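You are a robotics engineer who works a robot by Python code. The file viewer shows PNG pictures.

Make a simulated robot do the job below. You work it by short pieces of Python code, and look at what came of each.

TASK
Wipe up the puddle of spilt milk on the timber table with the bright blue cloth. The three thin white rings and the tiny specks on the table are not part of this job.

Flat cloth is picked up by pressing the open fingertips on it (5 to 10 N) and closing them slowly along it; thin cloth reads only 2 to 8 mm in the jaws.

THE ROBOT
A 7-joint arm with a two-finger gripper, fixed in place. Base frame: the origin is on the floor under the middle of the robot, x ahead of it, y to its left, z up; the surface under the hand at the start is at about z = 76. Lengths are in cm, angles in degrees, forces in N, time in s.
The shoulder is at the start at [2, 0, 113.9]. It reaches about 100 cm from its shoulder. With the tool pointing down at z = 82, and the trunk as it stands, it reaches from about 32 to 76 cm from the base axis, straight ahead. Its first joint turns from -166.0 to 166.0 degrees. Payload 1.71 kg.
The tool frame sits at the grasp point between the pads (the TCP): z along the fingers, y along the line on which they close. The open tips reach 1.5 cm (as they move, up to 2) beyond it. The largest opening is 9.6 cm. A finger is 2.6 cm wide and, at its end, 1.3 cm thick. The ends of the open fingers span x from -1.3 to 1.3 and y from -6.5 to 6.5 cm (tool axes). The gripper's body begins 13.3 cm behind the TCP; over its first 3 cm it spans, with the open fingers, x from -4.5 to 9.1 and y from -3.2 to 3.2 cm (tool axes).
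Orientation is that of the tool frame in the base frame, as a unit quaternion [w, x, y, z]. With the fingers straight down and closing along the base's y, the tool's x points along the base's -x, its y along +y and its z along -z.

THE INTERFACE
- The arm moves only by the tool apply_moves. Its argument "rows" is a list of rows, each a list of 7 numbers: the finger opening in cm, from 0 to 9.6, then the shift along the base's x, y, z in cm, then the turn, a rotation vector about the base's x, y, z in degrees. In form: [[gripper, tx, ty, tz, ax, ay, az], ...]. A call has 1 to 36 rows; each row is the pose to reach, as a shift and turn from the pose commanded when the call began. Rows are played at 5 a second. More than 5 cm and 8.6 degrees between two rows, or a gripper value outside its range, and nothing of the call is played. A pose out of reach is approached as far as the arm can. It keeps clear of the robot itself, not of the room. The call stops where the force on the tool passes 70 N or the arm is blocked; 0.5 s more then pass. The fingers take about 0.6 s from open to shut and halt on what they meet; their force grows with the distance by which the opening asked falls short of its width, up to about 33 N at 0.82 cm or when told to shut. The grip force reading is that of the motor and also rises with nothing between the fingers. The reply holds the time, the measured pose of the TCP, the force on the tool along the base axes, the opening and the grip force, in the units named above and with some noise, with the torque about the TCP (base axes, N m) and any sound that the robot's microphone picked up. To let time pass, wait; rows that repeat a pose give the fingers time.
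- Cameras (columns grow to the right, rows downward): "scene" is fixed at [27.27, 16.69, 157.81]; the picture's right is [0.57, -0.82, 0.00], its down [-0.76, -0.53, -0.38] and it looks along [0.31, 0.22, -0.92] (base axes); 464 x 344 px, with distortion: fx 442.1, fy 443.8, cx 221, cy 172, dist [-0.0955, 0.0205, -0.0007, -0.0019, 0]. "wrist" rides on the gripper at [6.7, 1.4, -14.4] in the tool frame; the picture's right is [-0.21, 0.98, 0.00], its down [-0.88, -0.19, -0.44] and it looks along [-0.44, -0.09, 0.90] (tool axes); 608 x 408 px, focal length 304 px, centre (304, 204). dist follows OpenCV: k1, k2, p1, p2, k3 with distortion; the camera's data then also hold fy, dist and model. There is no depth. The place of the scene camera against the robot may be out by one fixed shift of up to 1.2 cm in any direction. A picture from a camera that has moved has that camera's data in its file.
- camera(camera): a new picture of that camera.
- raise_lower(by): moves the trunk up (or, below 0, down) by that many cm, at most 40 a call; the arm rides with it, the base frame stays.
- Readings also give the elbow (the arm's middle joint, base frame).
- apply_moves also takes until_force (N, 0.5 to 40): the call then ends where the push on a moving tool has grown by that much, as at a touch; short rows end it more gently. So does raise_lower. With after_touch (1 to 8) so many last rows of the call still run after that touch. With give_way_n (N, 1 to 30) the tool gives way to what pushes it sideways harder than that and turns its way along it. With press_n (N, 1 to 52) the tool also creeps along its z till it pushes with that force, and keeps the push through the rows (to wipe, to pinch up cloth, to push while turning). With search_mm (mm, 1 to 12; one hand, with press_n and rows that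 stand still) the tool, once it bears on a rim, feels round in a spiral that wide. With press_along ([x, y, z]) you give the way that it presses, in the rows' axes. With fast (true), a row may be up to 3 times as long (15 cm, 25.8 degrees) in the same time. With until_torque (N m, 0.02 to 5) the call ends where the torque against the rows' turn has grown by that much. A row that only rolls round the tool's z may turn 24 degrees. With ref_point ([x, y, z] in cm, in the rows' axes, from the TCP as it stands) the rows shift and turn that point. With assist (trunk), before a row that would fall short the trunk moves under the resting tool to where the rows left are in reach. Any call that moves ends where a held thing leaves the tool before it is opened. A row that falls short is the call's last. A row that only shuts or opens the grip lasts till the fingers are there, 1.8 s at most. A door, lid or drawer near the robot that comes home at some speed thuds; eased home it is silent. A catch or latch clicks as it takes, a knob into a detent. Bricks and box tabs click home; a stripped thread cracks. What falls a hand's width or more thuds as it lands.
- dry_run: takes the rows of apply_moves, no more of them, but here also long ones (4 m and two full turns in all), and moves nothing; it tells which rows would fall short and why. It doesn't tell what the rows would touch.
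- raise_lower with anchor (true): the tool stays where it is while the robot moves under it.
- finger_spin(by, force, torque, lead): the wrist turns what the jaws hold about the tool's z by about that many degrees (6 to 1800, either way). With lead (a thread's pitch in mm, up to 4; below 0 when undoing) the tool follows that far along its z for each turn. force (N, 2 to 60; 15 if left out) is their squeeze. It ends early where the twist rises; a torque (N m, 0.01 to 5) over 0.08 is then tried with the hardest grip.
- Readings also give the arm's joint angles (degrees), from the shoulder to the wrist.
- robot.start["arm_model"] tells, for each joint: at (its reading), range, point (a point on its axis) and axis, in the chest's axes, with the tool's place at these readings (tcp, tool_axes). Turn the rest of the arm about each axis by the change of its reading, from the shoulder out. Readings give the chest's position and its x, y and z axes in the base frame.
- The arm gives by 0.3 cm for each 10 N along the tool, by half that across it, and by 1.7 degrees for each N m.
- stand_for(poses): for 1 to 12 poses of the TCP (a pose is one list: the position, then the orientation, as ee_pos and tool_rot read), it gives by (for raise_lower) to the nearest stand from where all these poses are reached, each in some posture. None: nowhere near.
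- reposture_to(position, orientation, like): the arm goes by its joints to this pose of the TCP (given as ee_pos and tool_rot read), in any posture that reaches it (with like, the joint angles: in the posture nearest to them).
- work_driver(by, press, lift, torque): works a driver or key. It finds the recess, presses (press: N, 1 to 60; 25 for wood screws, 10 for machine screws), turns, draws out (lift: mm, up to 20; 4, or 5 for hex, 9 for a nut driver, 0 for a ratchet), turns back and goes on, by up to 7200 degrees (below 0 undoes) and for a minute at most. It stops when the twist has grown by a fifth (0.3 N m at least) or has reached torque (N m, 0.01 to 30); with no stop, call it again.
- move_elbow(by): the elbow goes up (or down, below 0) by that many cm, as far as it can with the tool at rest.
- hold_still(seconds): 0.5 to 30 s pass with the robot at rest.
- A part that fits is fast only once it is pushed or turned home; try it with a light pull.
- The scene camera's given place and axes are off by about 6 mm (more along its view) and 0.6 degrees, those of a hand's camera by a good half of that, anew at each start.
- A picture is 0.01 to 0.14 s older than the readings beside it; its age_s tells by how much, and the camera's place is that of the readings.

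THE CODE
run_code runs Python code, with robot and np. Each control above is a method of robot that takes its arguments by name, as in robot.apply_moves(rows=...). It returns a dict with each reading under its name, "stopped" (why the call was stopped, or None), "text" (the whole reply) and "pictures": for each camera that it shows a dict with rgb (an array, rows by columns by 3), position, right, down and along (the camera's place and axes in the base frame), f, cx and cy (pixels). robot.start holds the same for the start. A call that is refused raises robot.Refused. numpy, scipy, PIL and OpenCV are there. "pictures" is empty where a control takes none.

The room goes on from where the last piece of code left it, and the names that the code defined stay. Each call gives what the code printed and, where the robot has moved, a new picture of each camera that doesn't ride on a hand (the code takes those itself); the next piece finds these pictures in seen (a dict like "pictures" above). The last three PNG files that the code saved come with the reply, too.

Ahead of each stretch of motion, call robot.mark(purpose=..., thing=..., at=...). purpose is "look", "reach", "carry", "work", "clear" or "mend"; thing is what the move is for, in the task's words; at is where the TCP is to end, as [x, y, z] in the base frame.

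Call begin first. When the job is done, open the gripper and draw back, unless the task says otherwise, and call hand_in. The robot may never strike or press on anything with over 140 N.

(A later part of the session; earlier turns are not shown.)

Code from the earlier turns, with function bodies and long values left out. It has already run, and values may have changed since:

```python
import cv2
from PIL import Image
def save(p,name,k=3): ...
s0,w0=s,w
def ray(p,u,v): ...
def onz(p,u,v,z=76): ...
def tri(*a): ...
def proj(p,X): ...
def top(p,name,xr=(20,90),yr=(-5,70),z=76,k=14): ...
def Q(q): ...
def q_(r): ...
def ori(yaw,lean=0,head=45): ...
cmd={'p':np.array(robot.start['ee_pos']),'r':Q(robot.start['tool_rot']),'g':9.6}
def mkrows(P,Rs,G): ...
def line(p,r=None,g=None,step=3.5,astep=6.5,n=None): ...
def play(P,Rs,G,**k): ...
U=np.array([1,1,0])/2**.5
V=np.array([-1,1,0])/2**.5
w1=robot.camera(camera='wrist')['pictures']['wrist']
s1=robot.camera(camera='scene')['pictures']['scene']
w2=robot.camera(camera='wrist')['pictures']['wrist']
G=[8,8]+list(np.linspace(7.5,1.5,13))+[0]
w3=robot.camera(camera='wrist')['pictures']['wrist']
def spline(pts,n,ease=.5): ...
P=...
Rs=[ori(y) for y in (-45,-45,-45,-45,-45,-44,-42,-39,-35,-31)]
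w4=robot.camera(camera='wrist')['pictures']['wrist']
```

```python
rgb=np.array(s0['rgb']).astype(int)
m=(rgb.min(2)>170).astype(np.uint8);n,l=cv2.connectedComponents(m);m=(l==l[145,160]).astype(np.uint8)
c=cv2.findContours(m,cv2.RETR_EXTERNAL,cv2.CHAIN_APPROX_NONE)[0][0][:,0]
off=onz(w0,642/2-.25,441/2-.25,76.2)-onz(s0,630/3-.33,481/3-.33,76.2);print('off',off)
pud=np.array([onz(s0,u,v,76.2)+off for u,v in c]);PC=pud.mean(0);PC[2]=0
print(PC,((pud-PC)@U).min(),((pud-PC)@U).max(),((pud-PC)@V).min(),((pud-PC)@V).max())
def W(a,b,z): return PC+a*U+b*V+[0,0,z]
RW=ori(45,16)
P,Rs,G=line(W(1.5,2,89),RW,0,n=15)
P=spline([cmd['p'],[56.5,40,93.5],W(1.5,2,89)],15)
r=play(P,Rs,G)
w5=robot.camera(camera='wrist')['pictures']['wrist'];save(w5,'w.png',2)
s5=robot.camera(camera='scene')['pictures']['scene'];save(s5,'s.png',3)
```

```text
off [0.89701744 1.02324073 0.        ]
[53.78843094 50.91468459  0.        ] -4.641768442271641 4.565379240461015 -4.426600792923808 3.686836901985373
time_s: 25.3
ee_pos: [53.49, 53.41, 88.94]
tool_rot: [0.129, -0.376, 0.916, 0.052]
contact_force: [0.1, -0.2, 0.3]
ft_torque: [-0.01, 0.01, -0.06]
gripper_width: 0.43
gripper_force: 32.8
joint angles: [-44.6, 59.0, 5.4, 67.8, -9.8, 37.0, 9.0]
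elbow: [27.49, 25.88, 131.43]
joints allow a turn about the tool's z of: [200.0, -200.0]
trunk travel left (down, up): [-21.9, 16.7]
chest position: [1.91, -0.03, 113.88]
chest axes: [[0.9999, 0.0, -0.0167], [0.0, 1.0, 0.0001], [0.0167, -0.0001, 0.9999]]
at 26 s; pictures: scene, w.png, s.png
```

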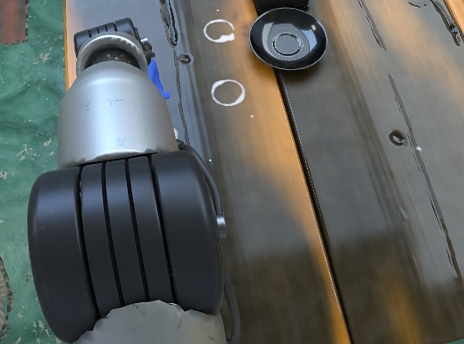

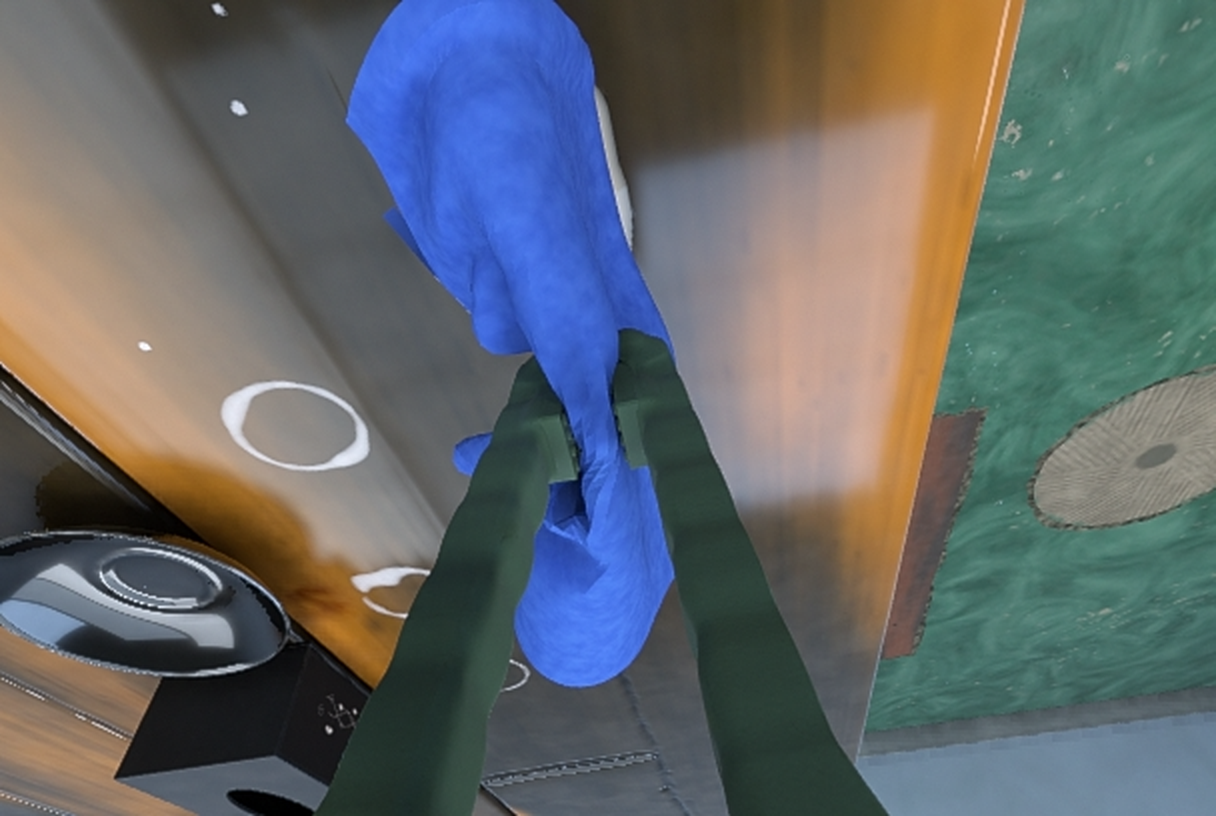

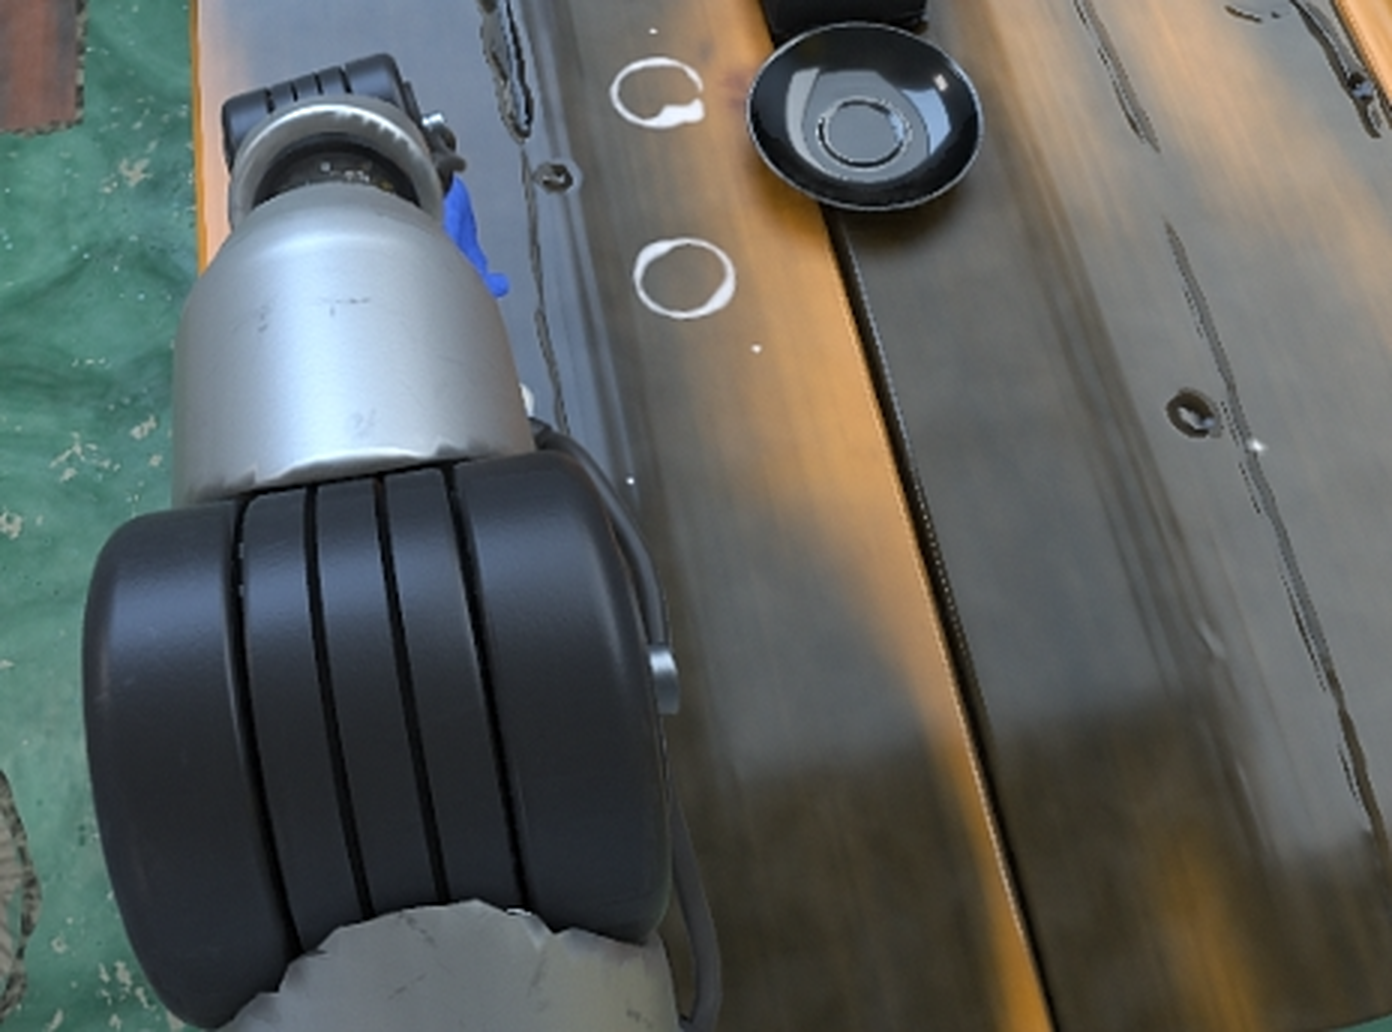

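```python
def uv(p,u,v):
    X=onz(p,u/2-.25,v/2-.25,76.2)-PC;return round(X@U,1),round(X@V,1)
print(uv(w5,238,107),uv(w5,219,9),uv(w5,632,220),uv(w5,600,90),uv(w5,990,150))
robot.mark(purpose='work',thing='puddle of spilt milk',at=W(1,.5,78.3).round(1).tolist())
r=play(*line(W(1,.5,80.3),step=1.3))
r=play(*line(W(1,.5,77.3),step=.45),until_force=4)
w6=robot.camera(camera='wrist')['pictures']['wrist'];save(w6,'w.png',2)
```

```text
(np.float64(-4.9), np.float64(-9.7)) (np.float64(-7.7), np.float64(-8.5)) (np.float64(2.7), np.float64(3.6)) (np.float64(-2.6), np.float64(3.4)) (np.float64(3.1), np.float64(18.5))
time_s: 28.0
ee_pos: [54.15, 51.83, 80.11]
tool_rot: [0.127, -0.38, 0.915, 0.054]
contact_force: [0.1, -0.5, 0.8]
ft_torque: [0.04, -0.01, -0.08]
gripper_width: 0.43
gripper_force: 33.1
joint angles: [-43.3, 66.7, 5.0, 67.7, -10.2, 29.4, 7.7]
elbow: [29.8, 26.72, 126.47]
joints allow a turn about the tool's z of: [200.0, -210.0]
trunk travel left (down, up): [-21.9, 16.7]
chest position: [1.92, -0.01, 113.88]
chest axes: [[0.9999, 0.0, -0.0168], [0.0, 1.0, -0.0001], [0.0168, 0.0001, 0.9999]]
time_s: 29.9
ee_pos: [54.03, 51.91, 78.73]
tool_rot: [0.128, -0.379, 0.915, 0.054]
contact_force: [-0.3, 0.1, 2.5]
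ft_torque: [-0.01, -0.01, -0.03]
gripper_width: 0.43
gripper_force: 33.2
joint angles: [-43.4, 68.1, 4.8, 67.2, -10.2, 28.4, 7.7]
elbow: [30.2, 26.93, 125.17]
joints allow a turn about the tool's z of: [200.0, -210.0]
trunk travel left (down, up): [-21.9, 16.7]
chest position: [1.88, -0.03, 113.88]
chest axes: [[0.9999, 0.0, -0.0164], [0.0, 1.0, 0.0], [0.0164, 0.0, 0.9999]]
stopped in row 7: the force on the tool changed by as much as was asked; the commanded pose now lies on the row's line, as far along as the tool got
at 30 s; pictures: scene, w.png
```

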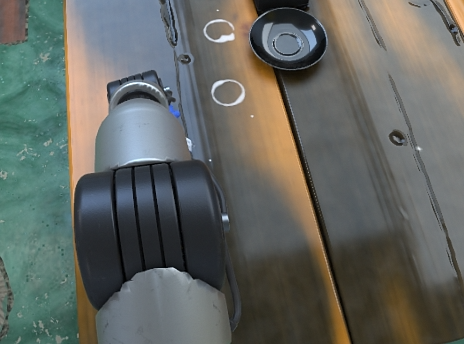

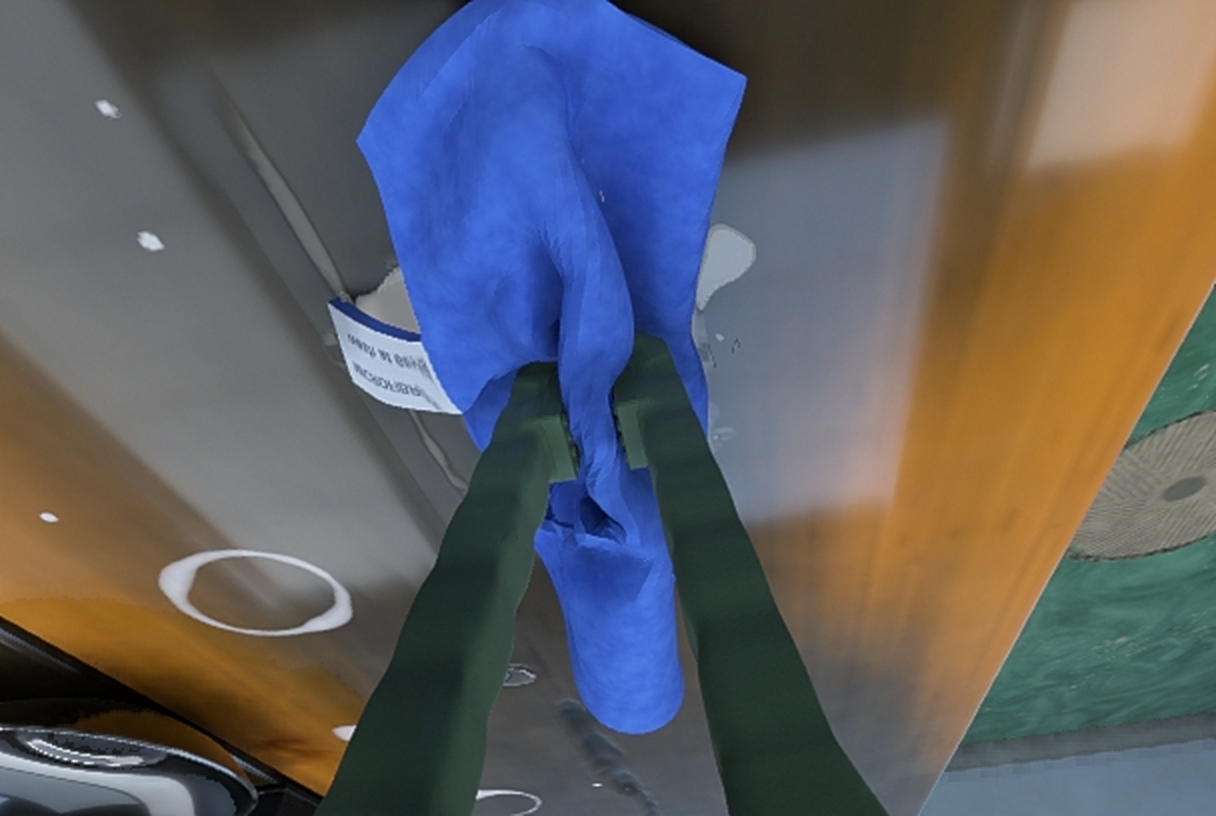

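```python
print(uv(w6,755,250),uv(w6,737,345),uv(w6,722,433),uv(w6,357,298))
cmd['p']=W(1,.5,78.65)
def resample(pts,step):
    pts=np.array(pts,float);d=np.r_[0,np.cumsum(np.linalg.norm(np.diff(pts,axis=0),axis=1))]
    n=int(np.ceil(d[-1]/step));t=np.arange(1,n+1)/n*d[-1]
    return np.stack([np.interp(t,d,pts[:,i]) for i in range(pts.shape[1])],1)
def wipe(ab,press=6):
    z=cmd['p'][2];P=[W(a,b,z) for a,b in ab];n=len(P)
    d=robot.dry_run(rows=mkrows(P,[cmd['r']]*n,[0]*n))['text'];print(n,d)
    assert 'every row' in d
    r=play(P,[cmd['r']]*n,[0]*n,press_n=press,press_along=[0,0,-1])
    cmd['p'][2]=r['ee_pos'][2]-.03*press
    return r
th=np.linspace(0,3.5*np.pi,300);rad=np.minimum(th/(3*np.pi),1)
ab=resample(np.stack([1+3.8*rad*np.cos(th),.5+4.3*rad*np.sin(th)],1),.8)
robot.mark(purpose='work',thing='puddle of spilt milk',at=W(*ab[-1],78.5).round(1).tolist())
r=wipe(ab)
w7=robot.camera(camera='wrist')['pictures']['wrist'];save(w7,'w.png',2)
```

```text
(np.float64(-1.1), np.float64(5.1)) (np.float64(1.9), np.float64(4.4)) (np.float64(5.5), np.float64(3.7)) (np.float64(-2.2), np.float64(-5.6))
33 every row is in reach
time_s: 36.9
ee_pos: [57.1, 48.87, 78.53]
tool_rot: [0.127, -0.379, 0.915, 0.053]
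contact_force: [-2.2, -1.6, 4.6]
ft_torque: [-0.05, 0.05, -0.05]
gripper_width: 0.43
gripper_force: 32.6
joint angles: [-38.8, 68.5, 6.6, 66.8, -11.1, 28.7, 4.2]
elbow: [32.1, 24.66, 124.87]
joints allow a turn about the tool's z of: [210.0, -200.0]
trunk travel left (down, up): [-21.9, 16.7]
chest position: [1.86, -0.06, 113.88]
chest axes: [[0.9999, 0.0, -0.0162], [0.0, 1.0, 0.0004], [0.0162, -0.0004, 0.9999]]
at 37 s; pictures: scene, w.png
```

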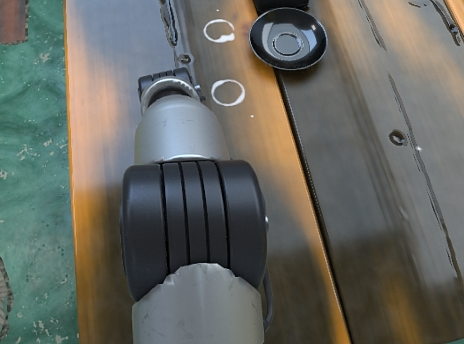

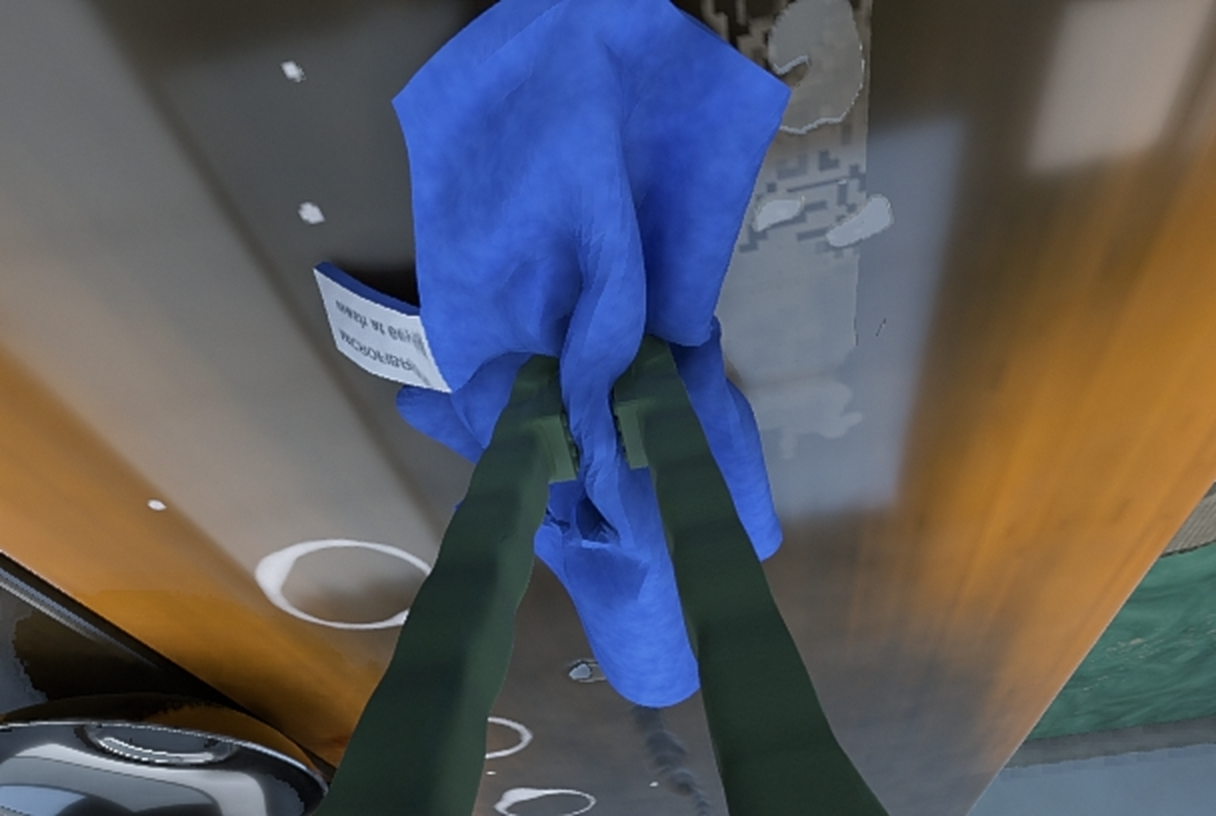

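```python
def topuv(p,name,ar=(-20,20),br=(-18,22),z=76.2,k=24,ret=False):
    A,B=np.meshgrid(np.arange(ar[1],ar[0],-1/k),np.arange(br[1],br[0],-1/k),indexing='ij')
    X=PC+A[...,None]*U+B[...,None]*V+[0,0,z]
    q=proj(p,X).astype(np.float32)
    im=cv2.remap(np.array(p['rgb'],dtype=np.uint8),q[...,0],q[...,1],cv2.INTER_CUBIC)
    if ret: return im
    o=im.copy()
    for x in range(int(np.ceil(ar[0]/5))*5,ar[1],5):
        r=int((ar[1]-x)*k);cv2.line(o,(0,r),(im.shape[1],r),(255,255,0),1);cv2.putText(im,str(x),(2,r-2),0,.5,(255,0,0),2)
    for y in range(int(np.ceil(br[0]/5))*5,br[1],5):
        c=int((br[1]-y)*k);cv2.line(o,(c,0),(c,im.shape[0]),(255,255,0),1);cv2.putText(im,str(y),(c+2,14),0,.5,(255,0,0),2)
    Image.fromarray(cv2.addWeighted(im,.8,o,.2,0)).save(name)
topuv(w7,'t.png')
```

```text
at 37 s; pictures: t.png
```

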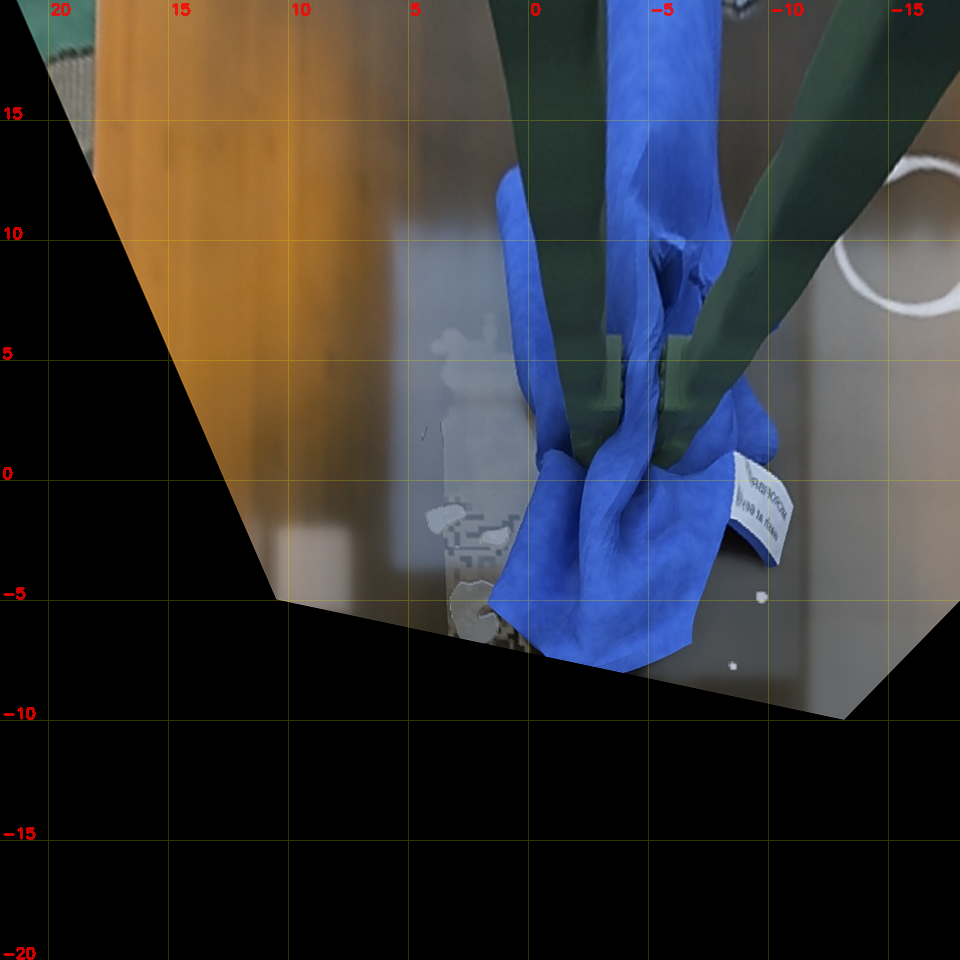

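```python
def smooth(pts,it=3):
    pts=np.array(pts,float)
    for _ in range(it):
        q=[pts[0]]
        for a,b in zip(pts[:-1],pts[1:]):
            f=min(.25,.9/max(np.linalg.norm(b-a),1e-6));q+= [a+(b-a)*f,b-(b-a)*f]
        pts=np.array(q+[pts[-1]])
    return pts
ab=resample(smooth([(1,-3.8),(-2,-3),(-6,-1.8),(-7,2.5),(-4,4.2),(4.5,4.2),(5,1.7),(1,1.7)]),.9)
robot.mark(purpose='work',thing='puddle of spilt milk',at=W(*ab[-1],78.5).round(1).tolist())
r=wipe(ab,7)
w8=robot.camera(camera='wrist')['pictures']['wrist'];save(w8,'w.png',2);topuv(w8,'t.png')
```

```text
32 every row is in reach
time_s: 43.8
ee_pos: [53.61, 52.98, 78.48]
tool_rot: [0.132, -0.38, 0.914, 0.056]
contact_force: [1.7, 2.0, 7.4]
ft_torque: [0.02, -0.08, 0.0]
gripper_width: 0.43
gripper_force: 32.3
joint angles: [-45.0, 68.6, 3.8, 66.5, -9.4, 28.1, 8.3]
elbow: [29.24, 27.88, 125.07]
joints allow a turn about the tool's z of: [200.0, -210.0]
trunk travel left (down, up): [-21.9, 16.7]
chest position: [1.89, -0.04, 113.88]
chest axes: [[0.9999, 0.0, -0.0165], [0.0, 1.0, 0.0001], [0.0165, -0.0001, 0.9999]]
at 44 s; pictures: scene, w.png, t.png
```

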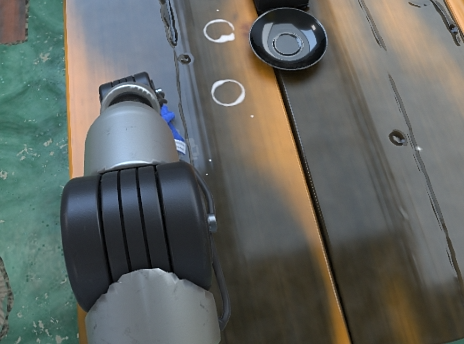

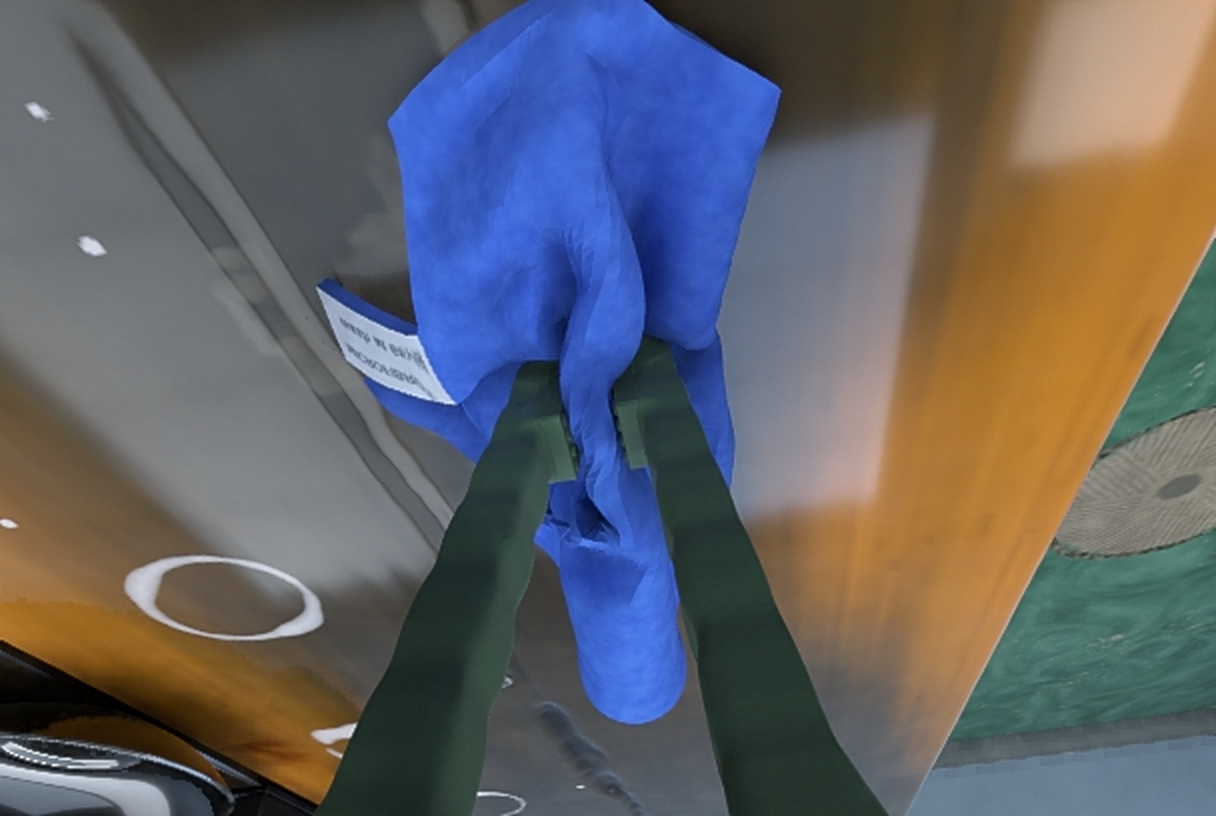

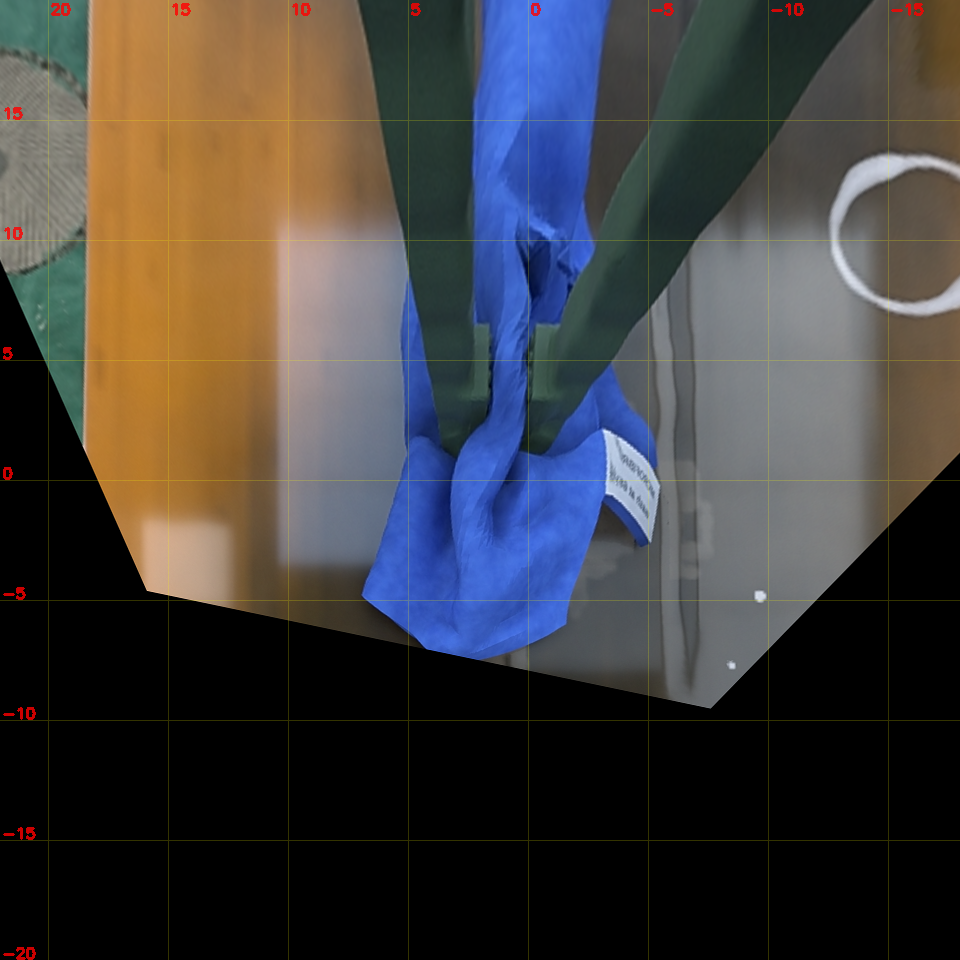

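```python
ab=resample(smooth([(1,1.7),(-8,1.7),(-8,-.8),(4.5,-.8),(4.5,-3),(2.5,-5.2),(-1.5,-5.2),(-3.5,-3),(-3.5,0)]),1.15)
robot.mark(purpose='work',thing='puddle of spilt milk',at=W(*ab[-1],78.5).round(1).tolist())
r=wipe(ab,7)
w9=robot.camera(camera='wrist')['pictures']['wrist'];save(w9,'w.png',2);topuv(w9,'t.png')
```

```text
33 every row is in reach
time_s: 51.1
ee_pos: [51.48, 48.35, 78.35]
tool_rot: [0.13, -0.379, 0.915, 0.052]
contact_force: [2.2, -1.7, 8.0]
ft_torque: [-0.05, -0.05, 0.03]
gripper_width: 0.43
gripper_force: 33.1
joint angles: [-43.8, 63.3, 2.7, 80.2, -9.2, 20.0, 7.7]
elbow: [29.09, 26.21, 128.56]
joints allow a turn about the tool's z of: [220.0, -220.0]
trunk travel left (down, up): [-21.9, 16.7]
chest position: [1.86, -0.08, 113.92]
chest axes: [[0.9999, 0.0, -0.0164], [0.0, 1.0, 0.0005], [0.0164, -0.0005, 0.9999]]
at 51 s; pictures: scene, w.png, t.png
```

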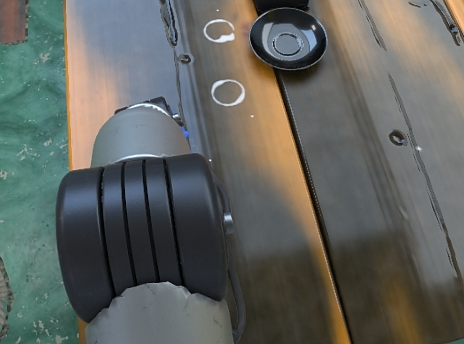

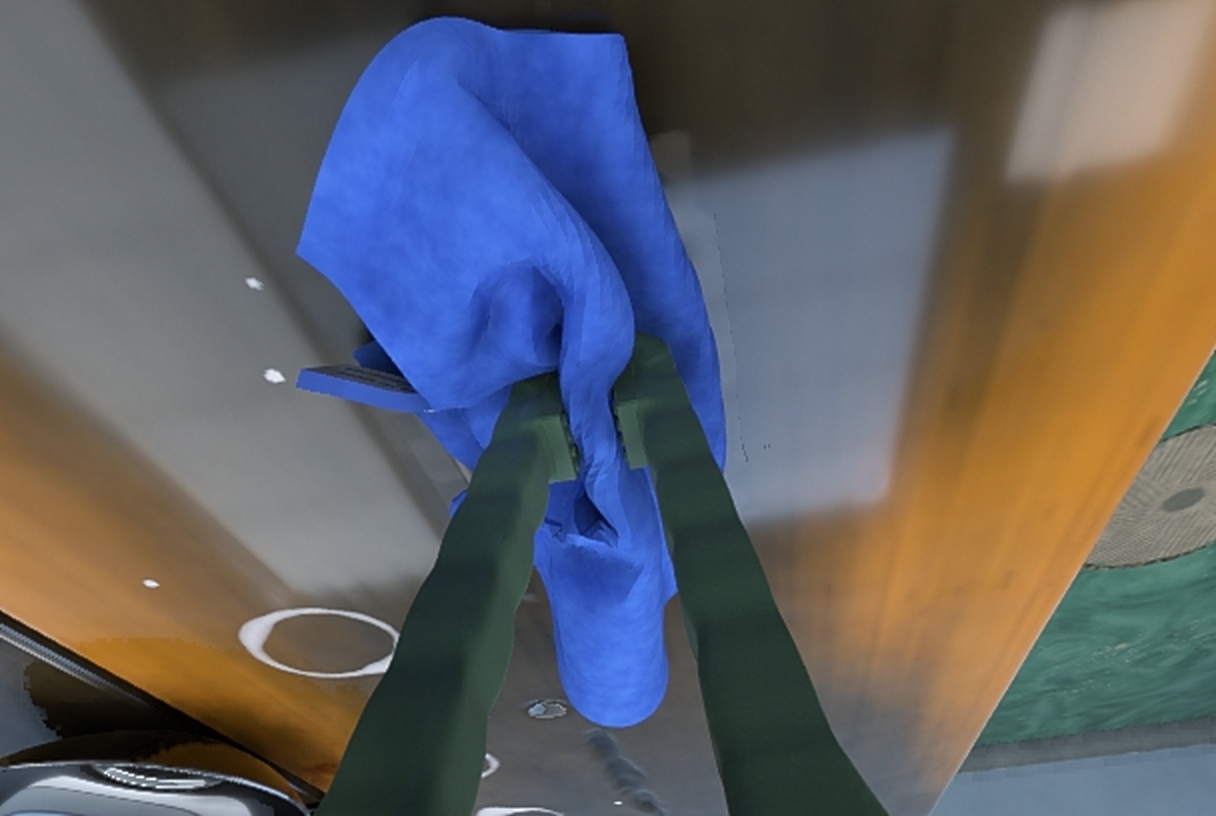

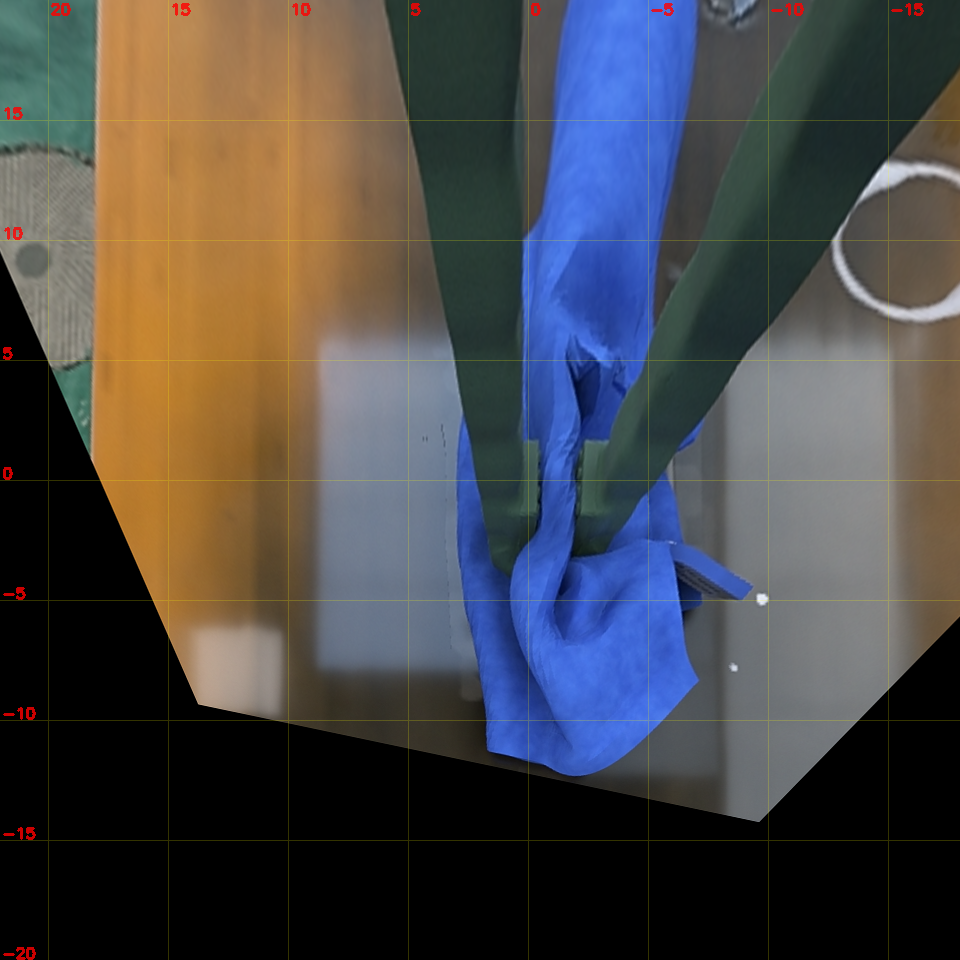

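```python
robot.mark(purpose='carry',thing='bright blue cloth',at=W(-8.5,-13,89).round(1).tolist())
P=spline([cmd['p'],W(-3.6,-.2,82.5),W(-4.5,-2.7,87.5),W(-8.5,-13,89)],12)
r=play(P,[cmd['r']]*12,[0]*12)
w10=robot.camera(camera='wrist')['pictures']['wrist'];save(w10,'w.png',2);topuv(w10,'t.png')
s10=robot.camera(camera='scene')['pictures']['scene'];save(s10,'s.png',3)
```

```text
time_s: 54.0
ee_pos: [57.11, 35.68, 88.74]
tool_rot: [0.128, -0.38, 0.915, 0.054]
contact_force: [0.2, 0.1, -0.2]
ft_torque: [0.01, 0.02, -0.06]
gripper_width: 0.43
gripper_force: 33.0
joint angles: [-26.1, 48.6, 9.6, 92.2, -9.4, 23.4, -5.7]
elbow: [31.03, 14.73, 137.61]
joints allow a turn about the tool's z of: [230.0, -200.0]
trunk travel left (down, up): [-21.9, 16.7]
chest position: [1.9, -0.03, 113.92]
chest axes: [[0.9999, 0.0, -0.0168], [0.0, 1.0, 0.0], [0.0168, 0.0, 0.9999]]
at 55 s; pictures: scene, w.png, t.png, s.png
```

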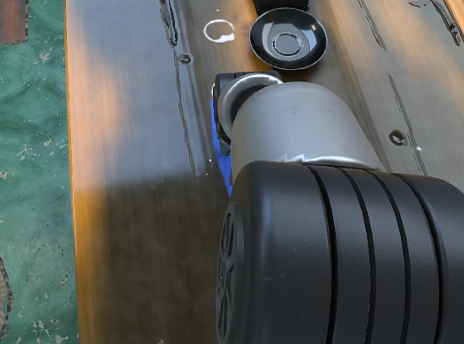

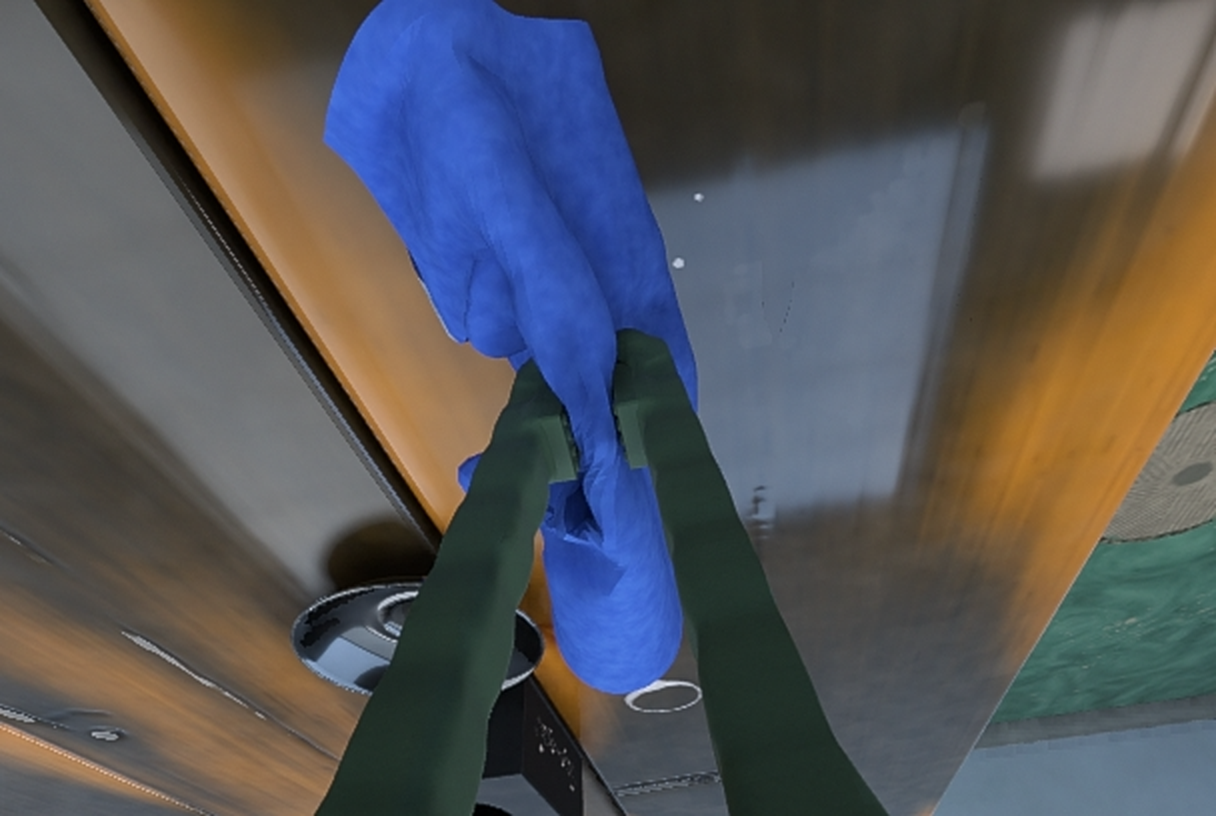

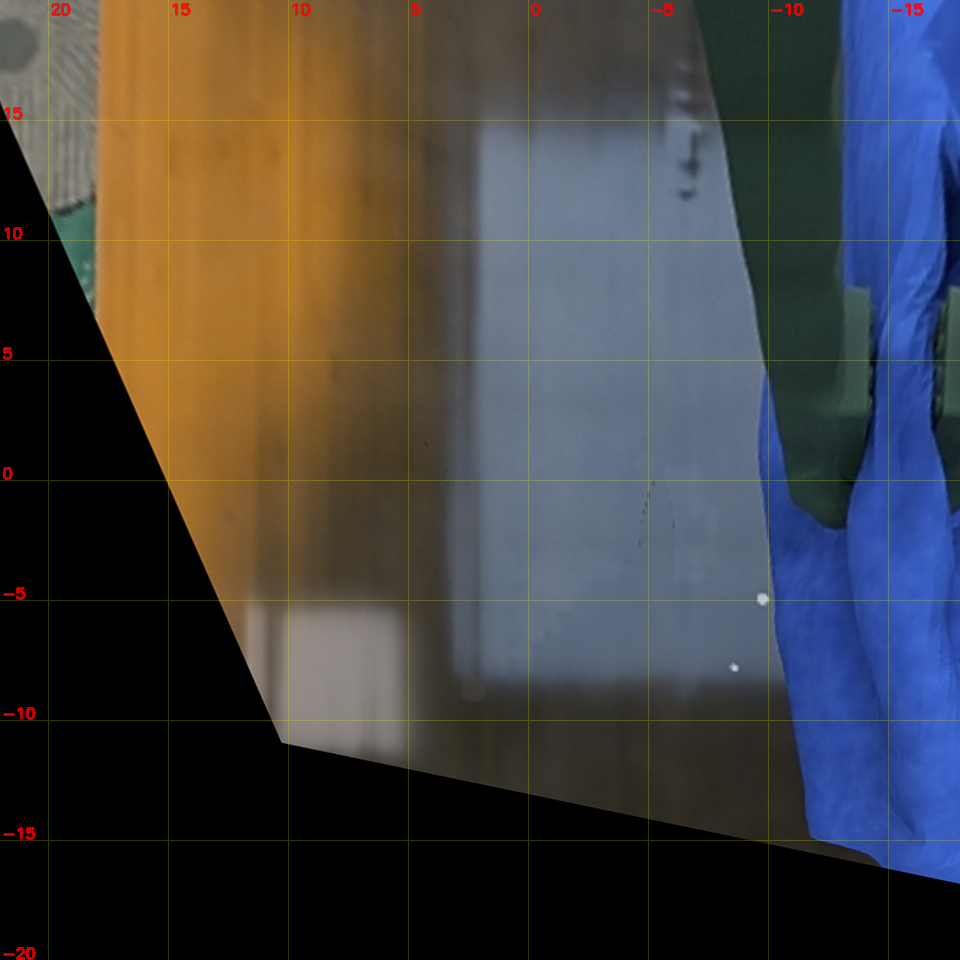

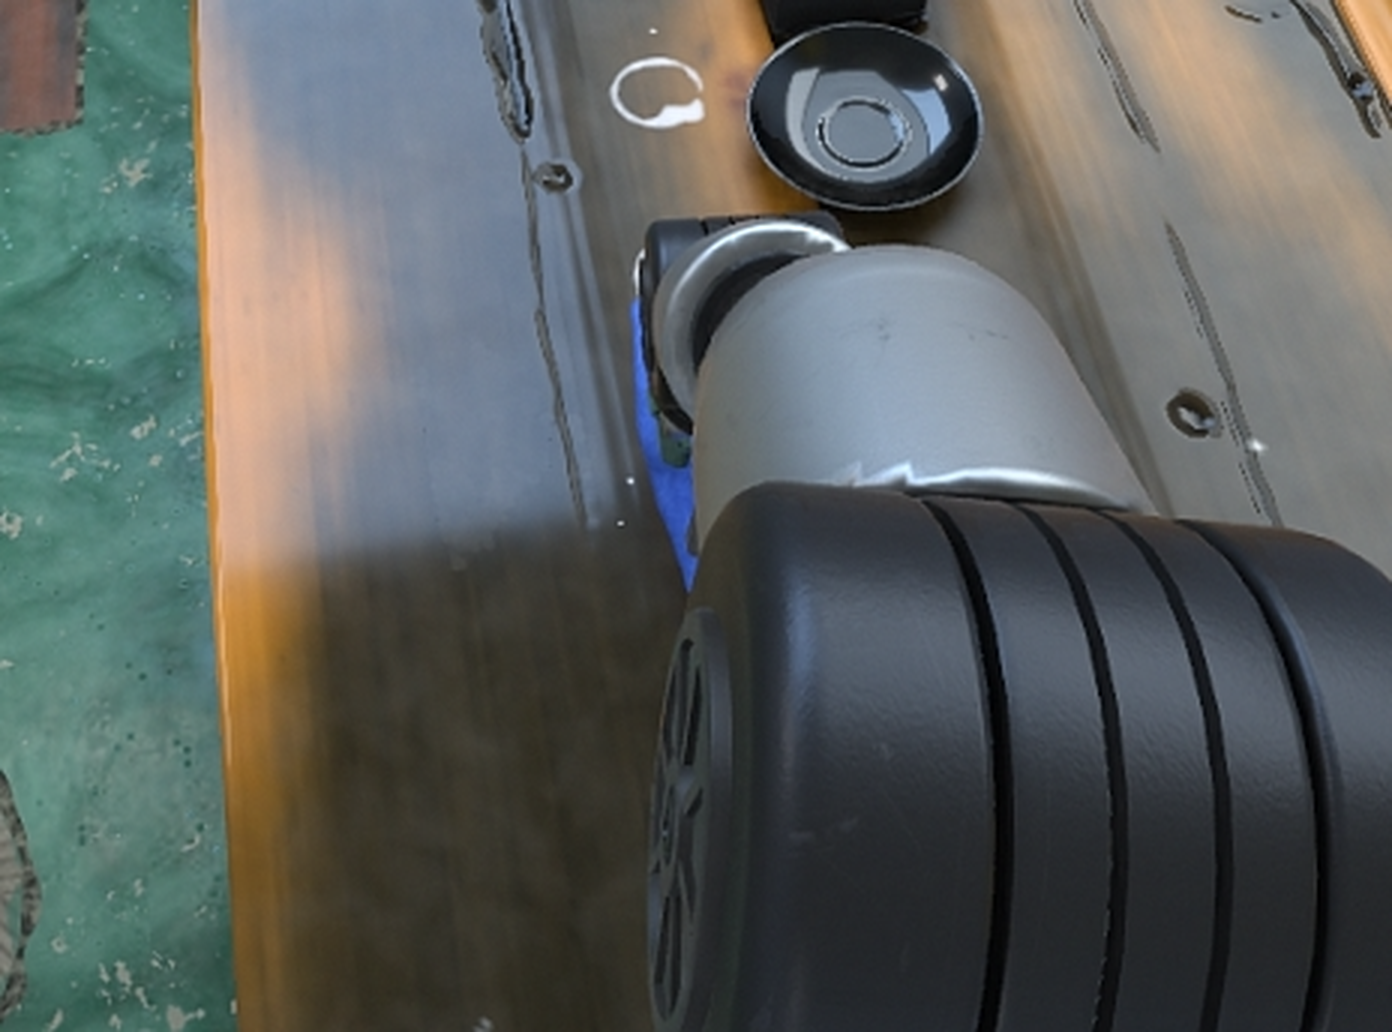

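```python
def avg(cam,n=10):
    ps=[robot.camera(camera=cam)['pictures'][cam] for _ in range(n)]
    p=dict(ps[-1]);p['rgb']=np.mean([np.array(q['rgb'],float) for q in ps],0);return p
sa=avg('scene');wa=avg('wrist')
a=np.array(s1['rgb'],float);b=sa['rgb']
g=a[20:100,80:160].mean((0,1))/b[20:100,80:160].mean((0,1));print(g)
d=(b*g-a)[80:230,90:220]
save(np.hstack([np.clip(128+d*6,0,255),np.clip((b[80:230,90:220]-40)*2,0,255)]),'d.png',5)
x=wa['rgb'][20:290,330:560]
save(np.clip((x-50)*2.5,0,255),'e.png',4)
hp=x.mean(2)-cv2.GaussianBlur(x.mean(2),(0,0),8)
save(np.clip(128+hp*14,0,255),'f.png',4)
```

```text
[0.99913243 0.99968433 0.99964593]
at 60 s; pictures: d.png, e.png, f.png
```

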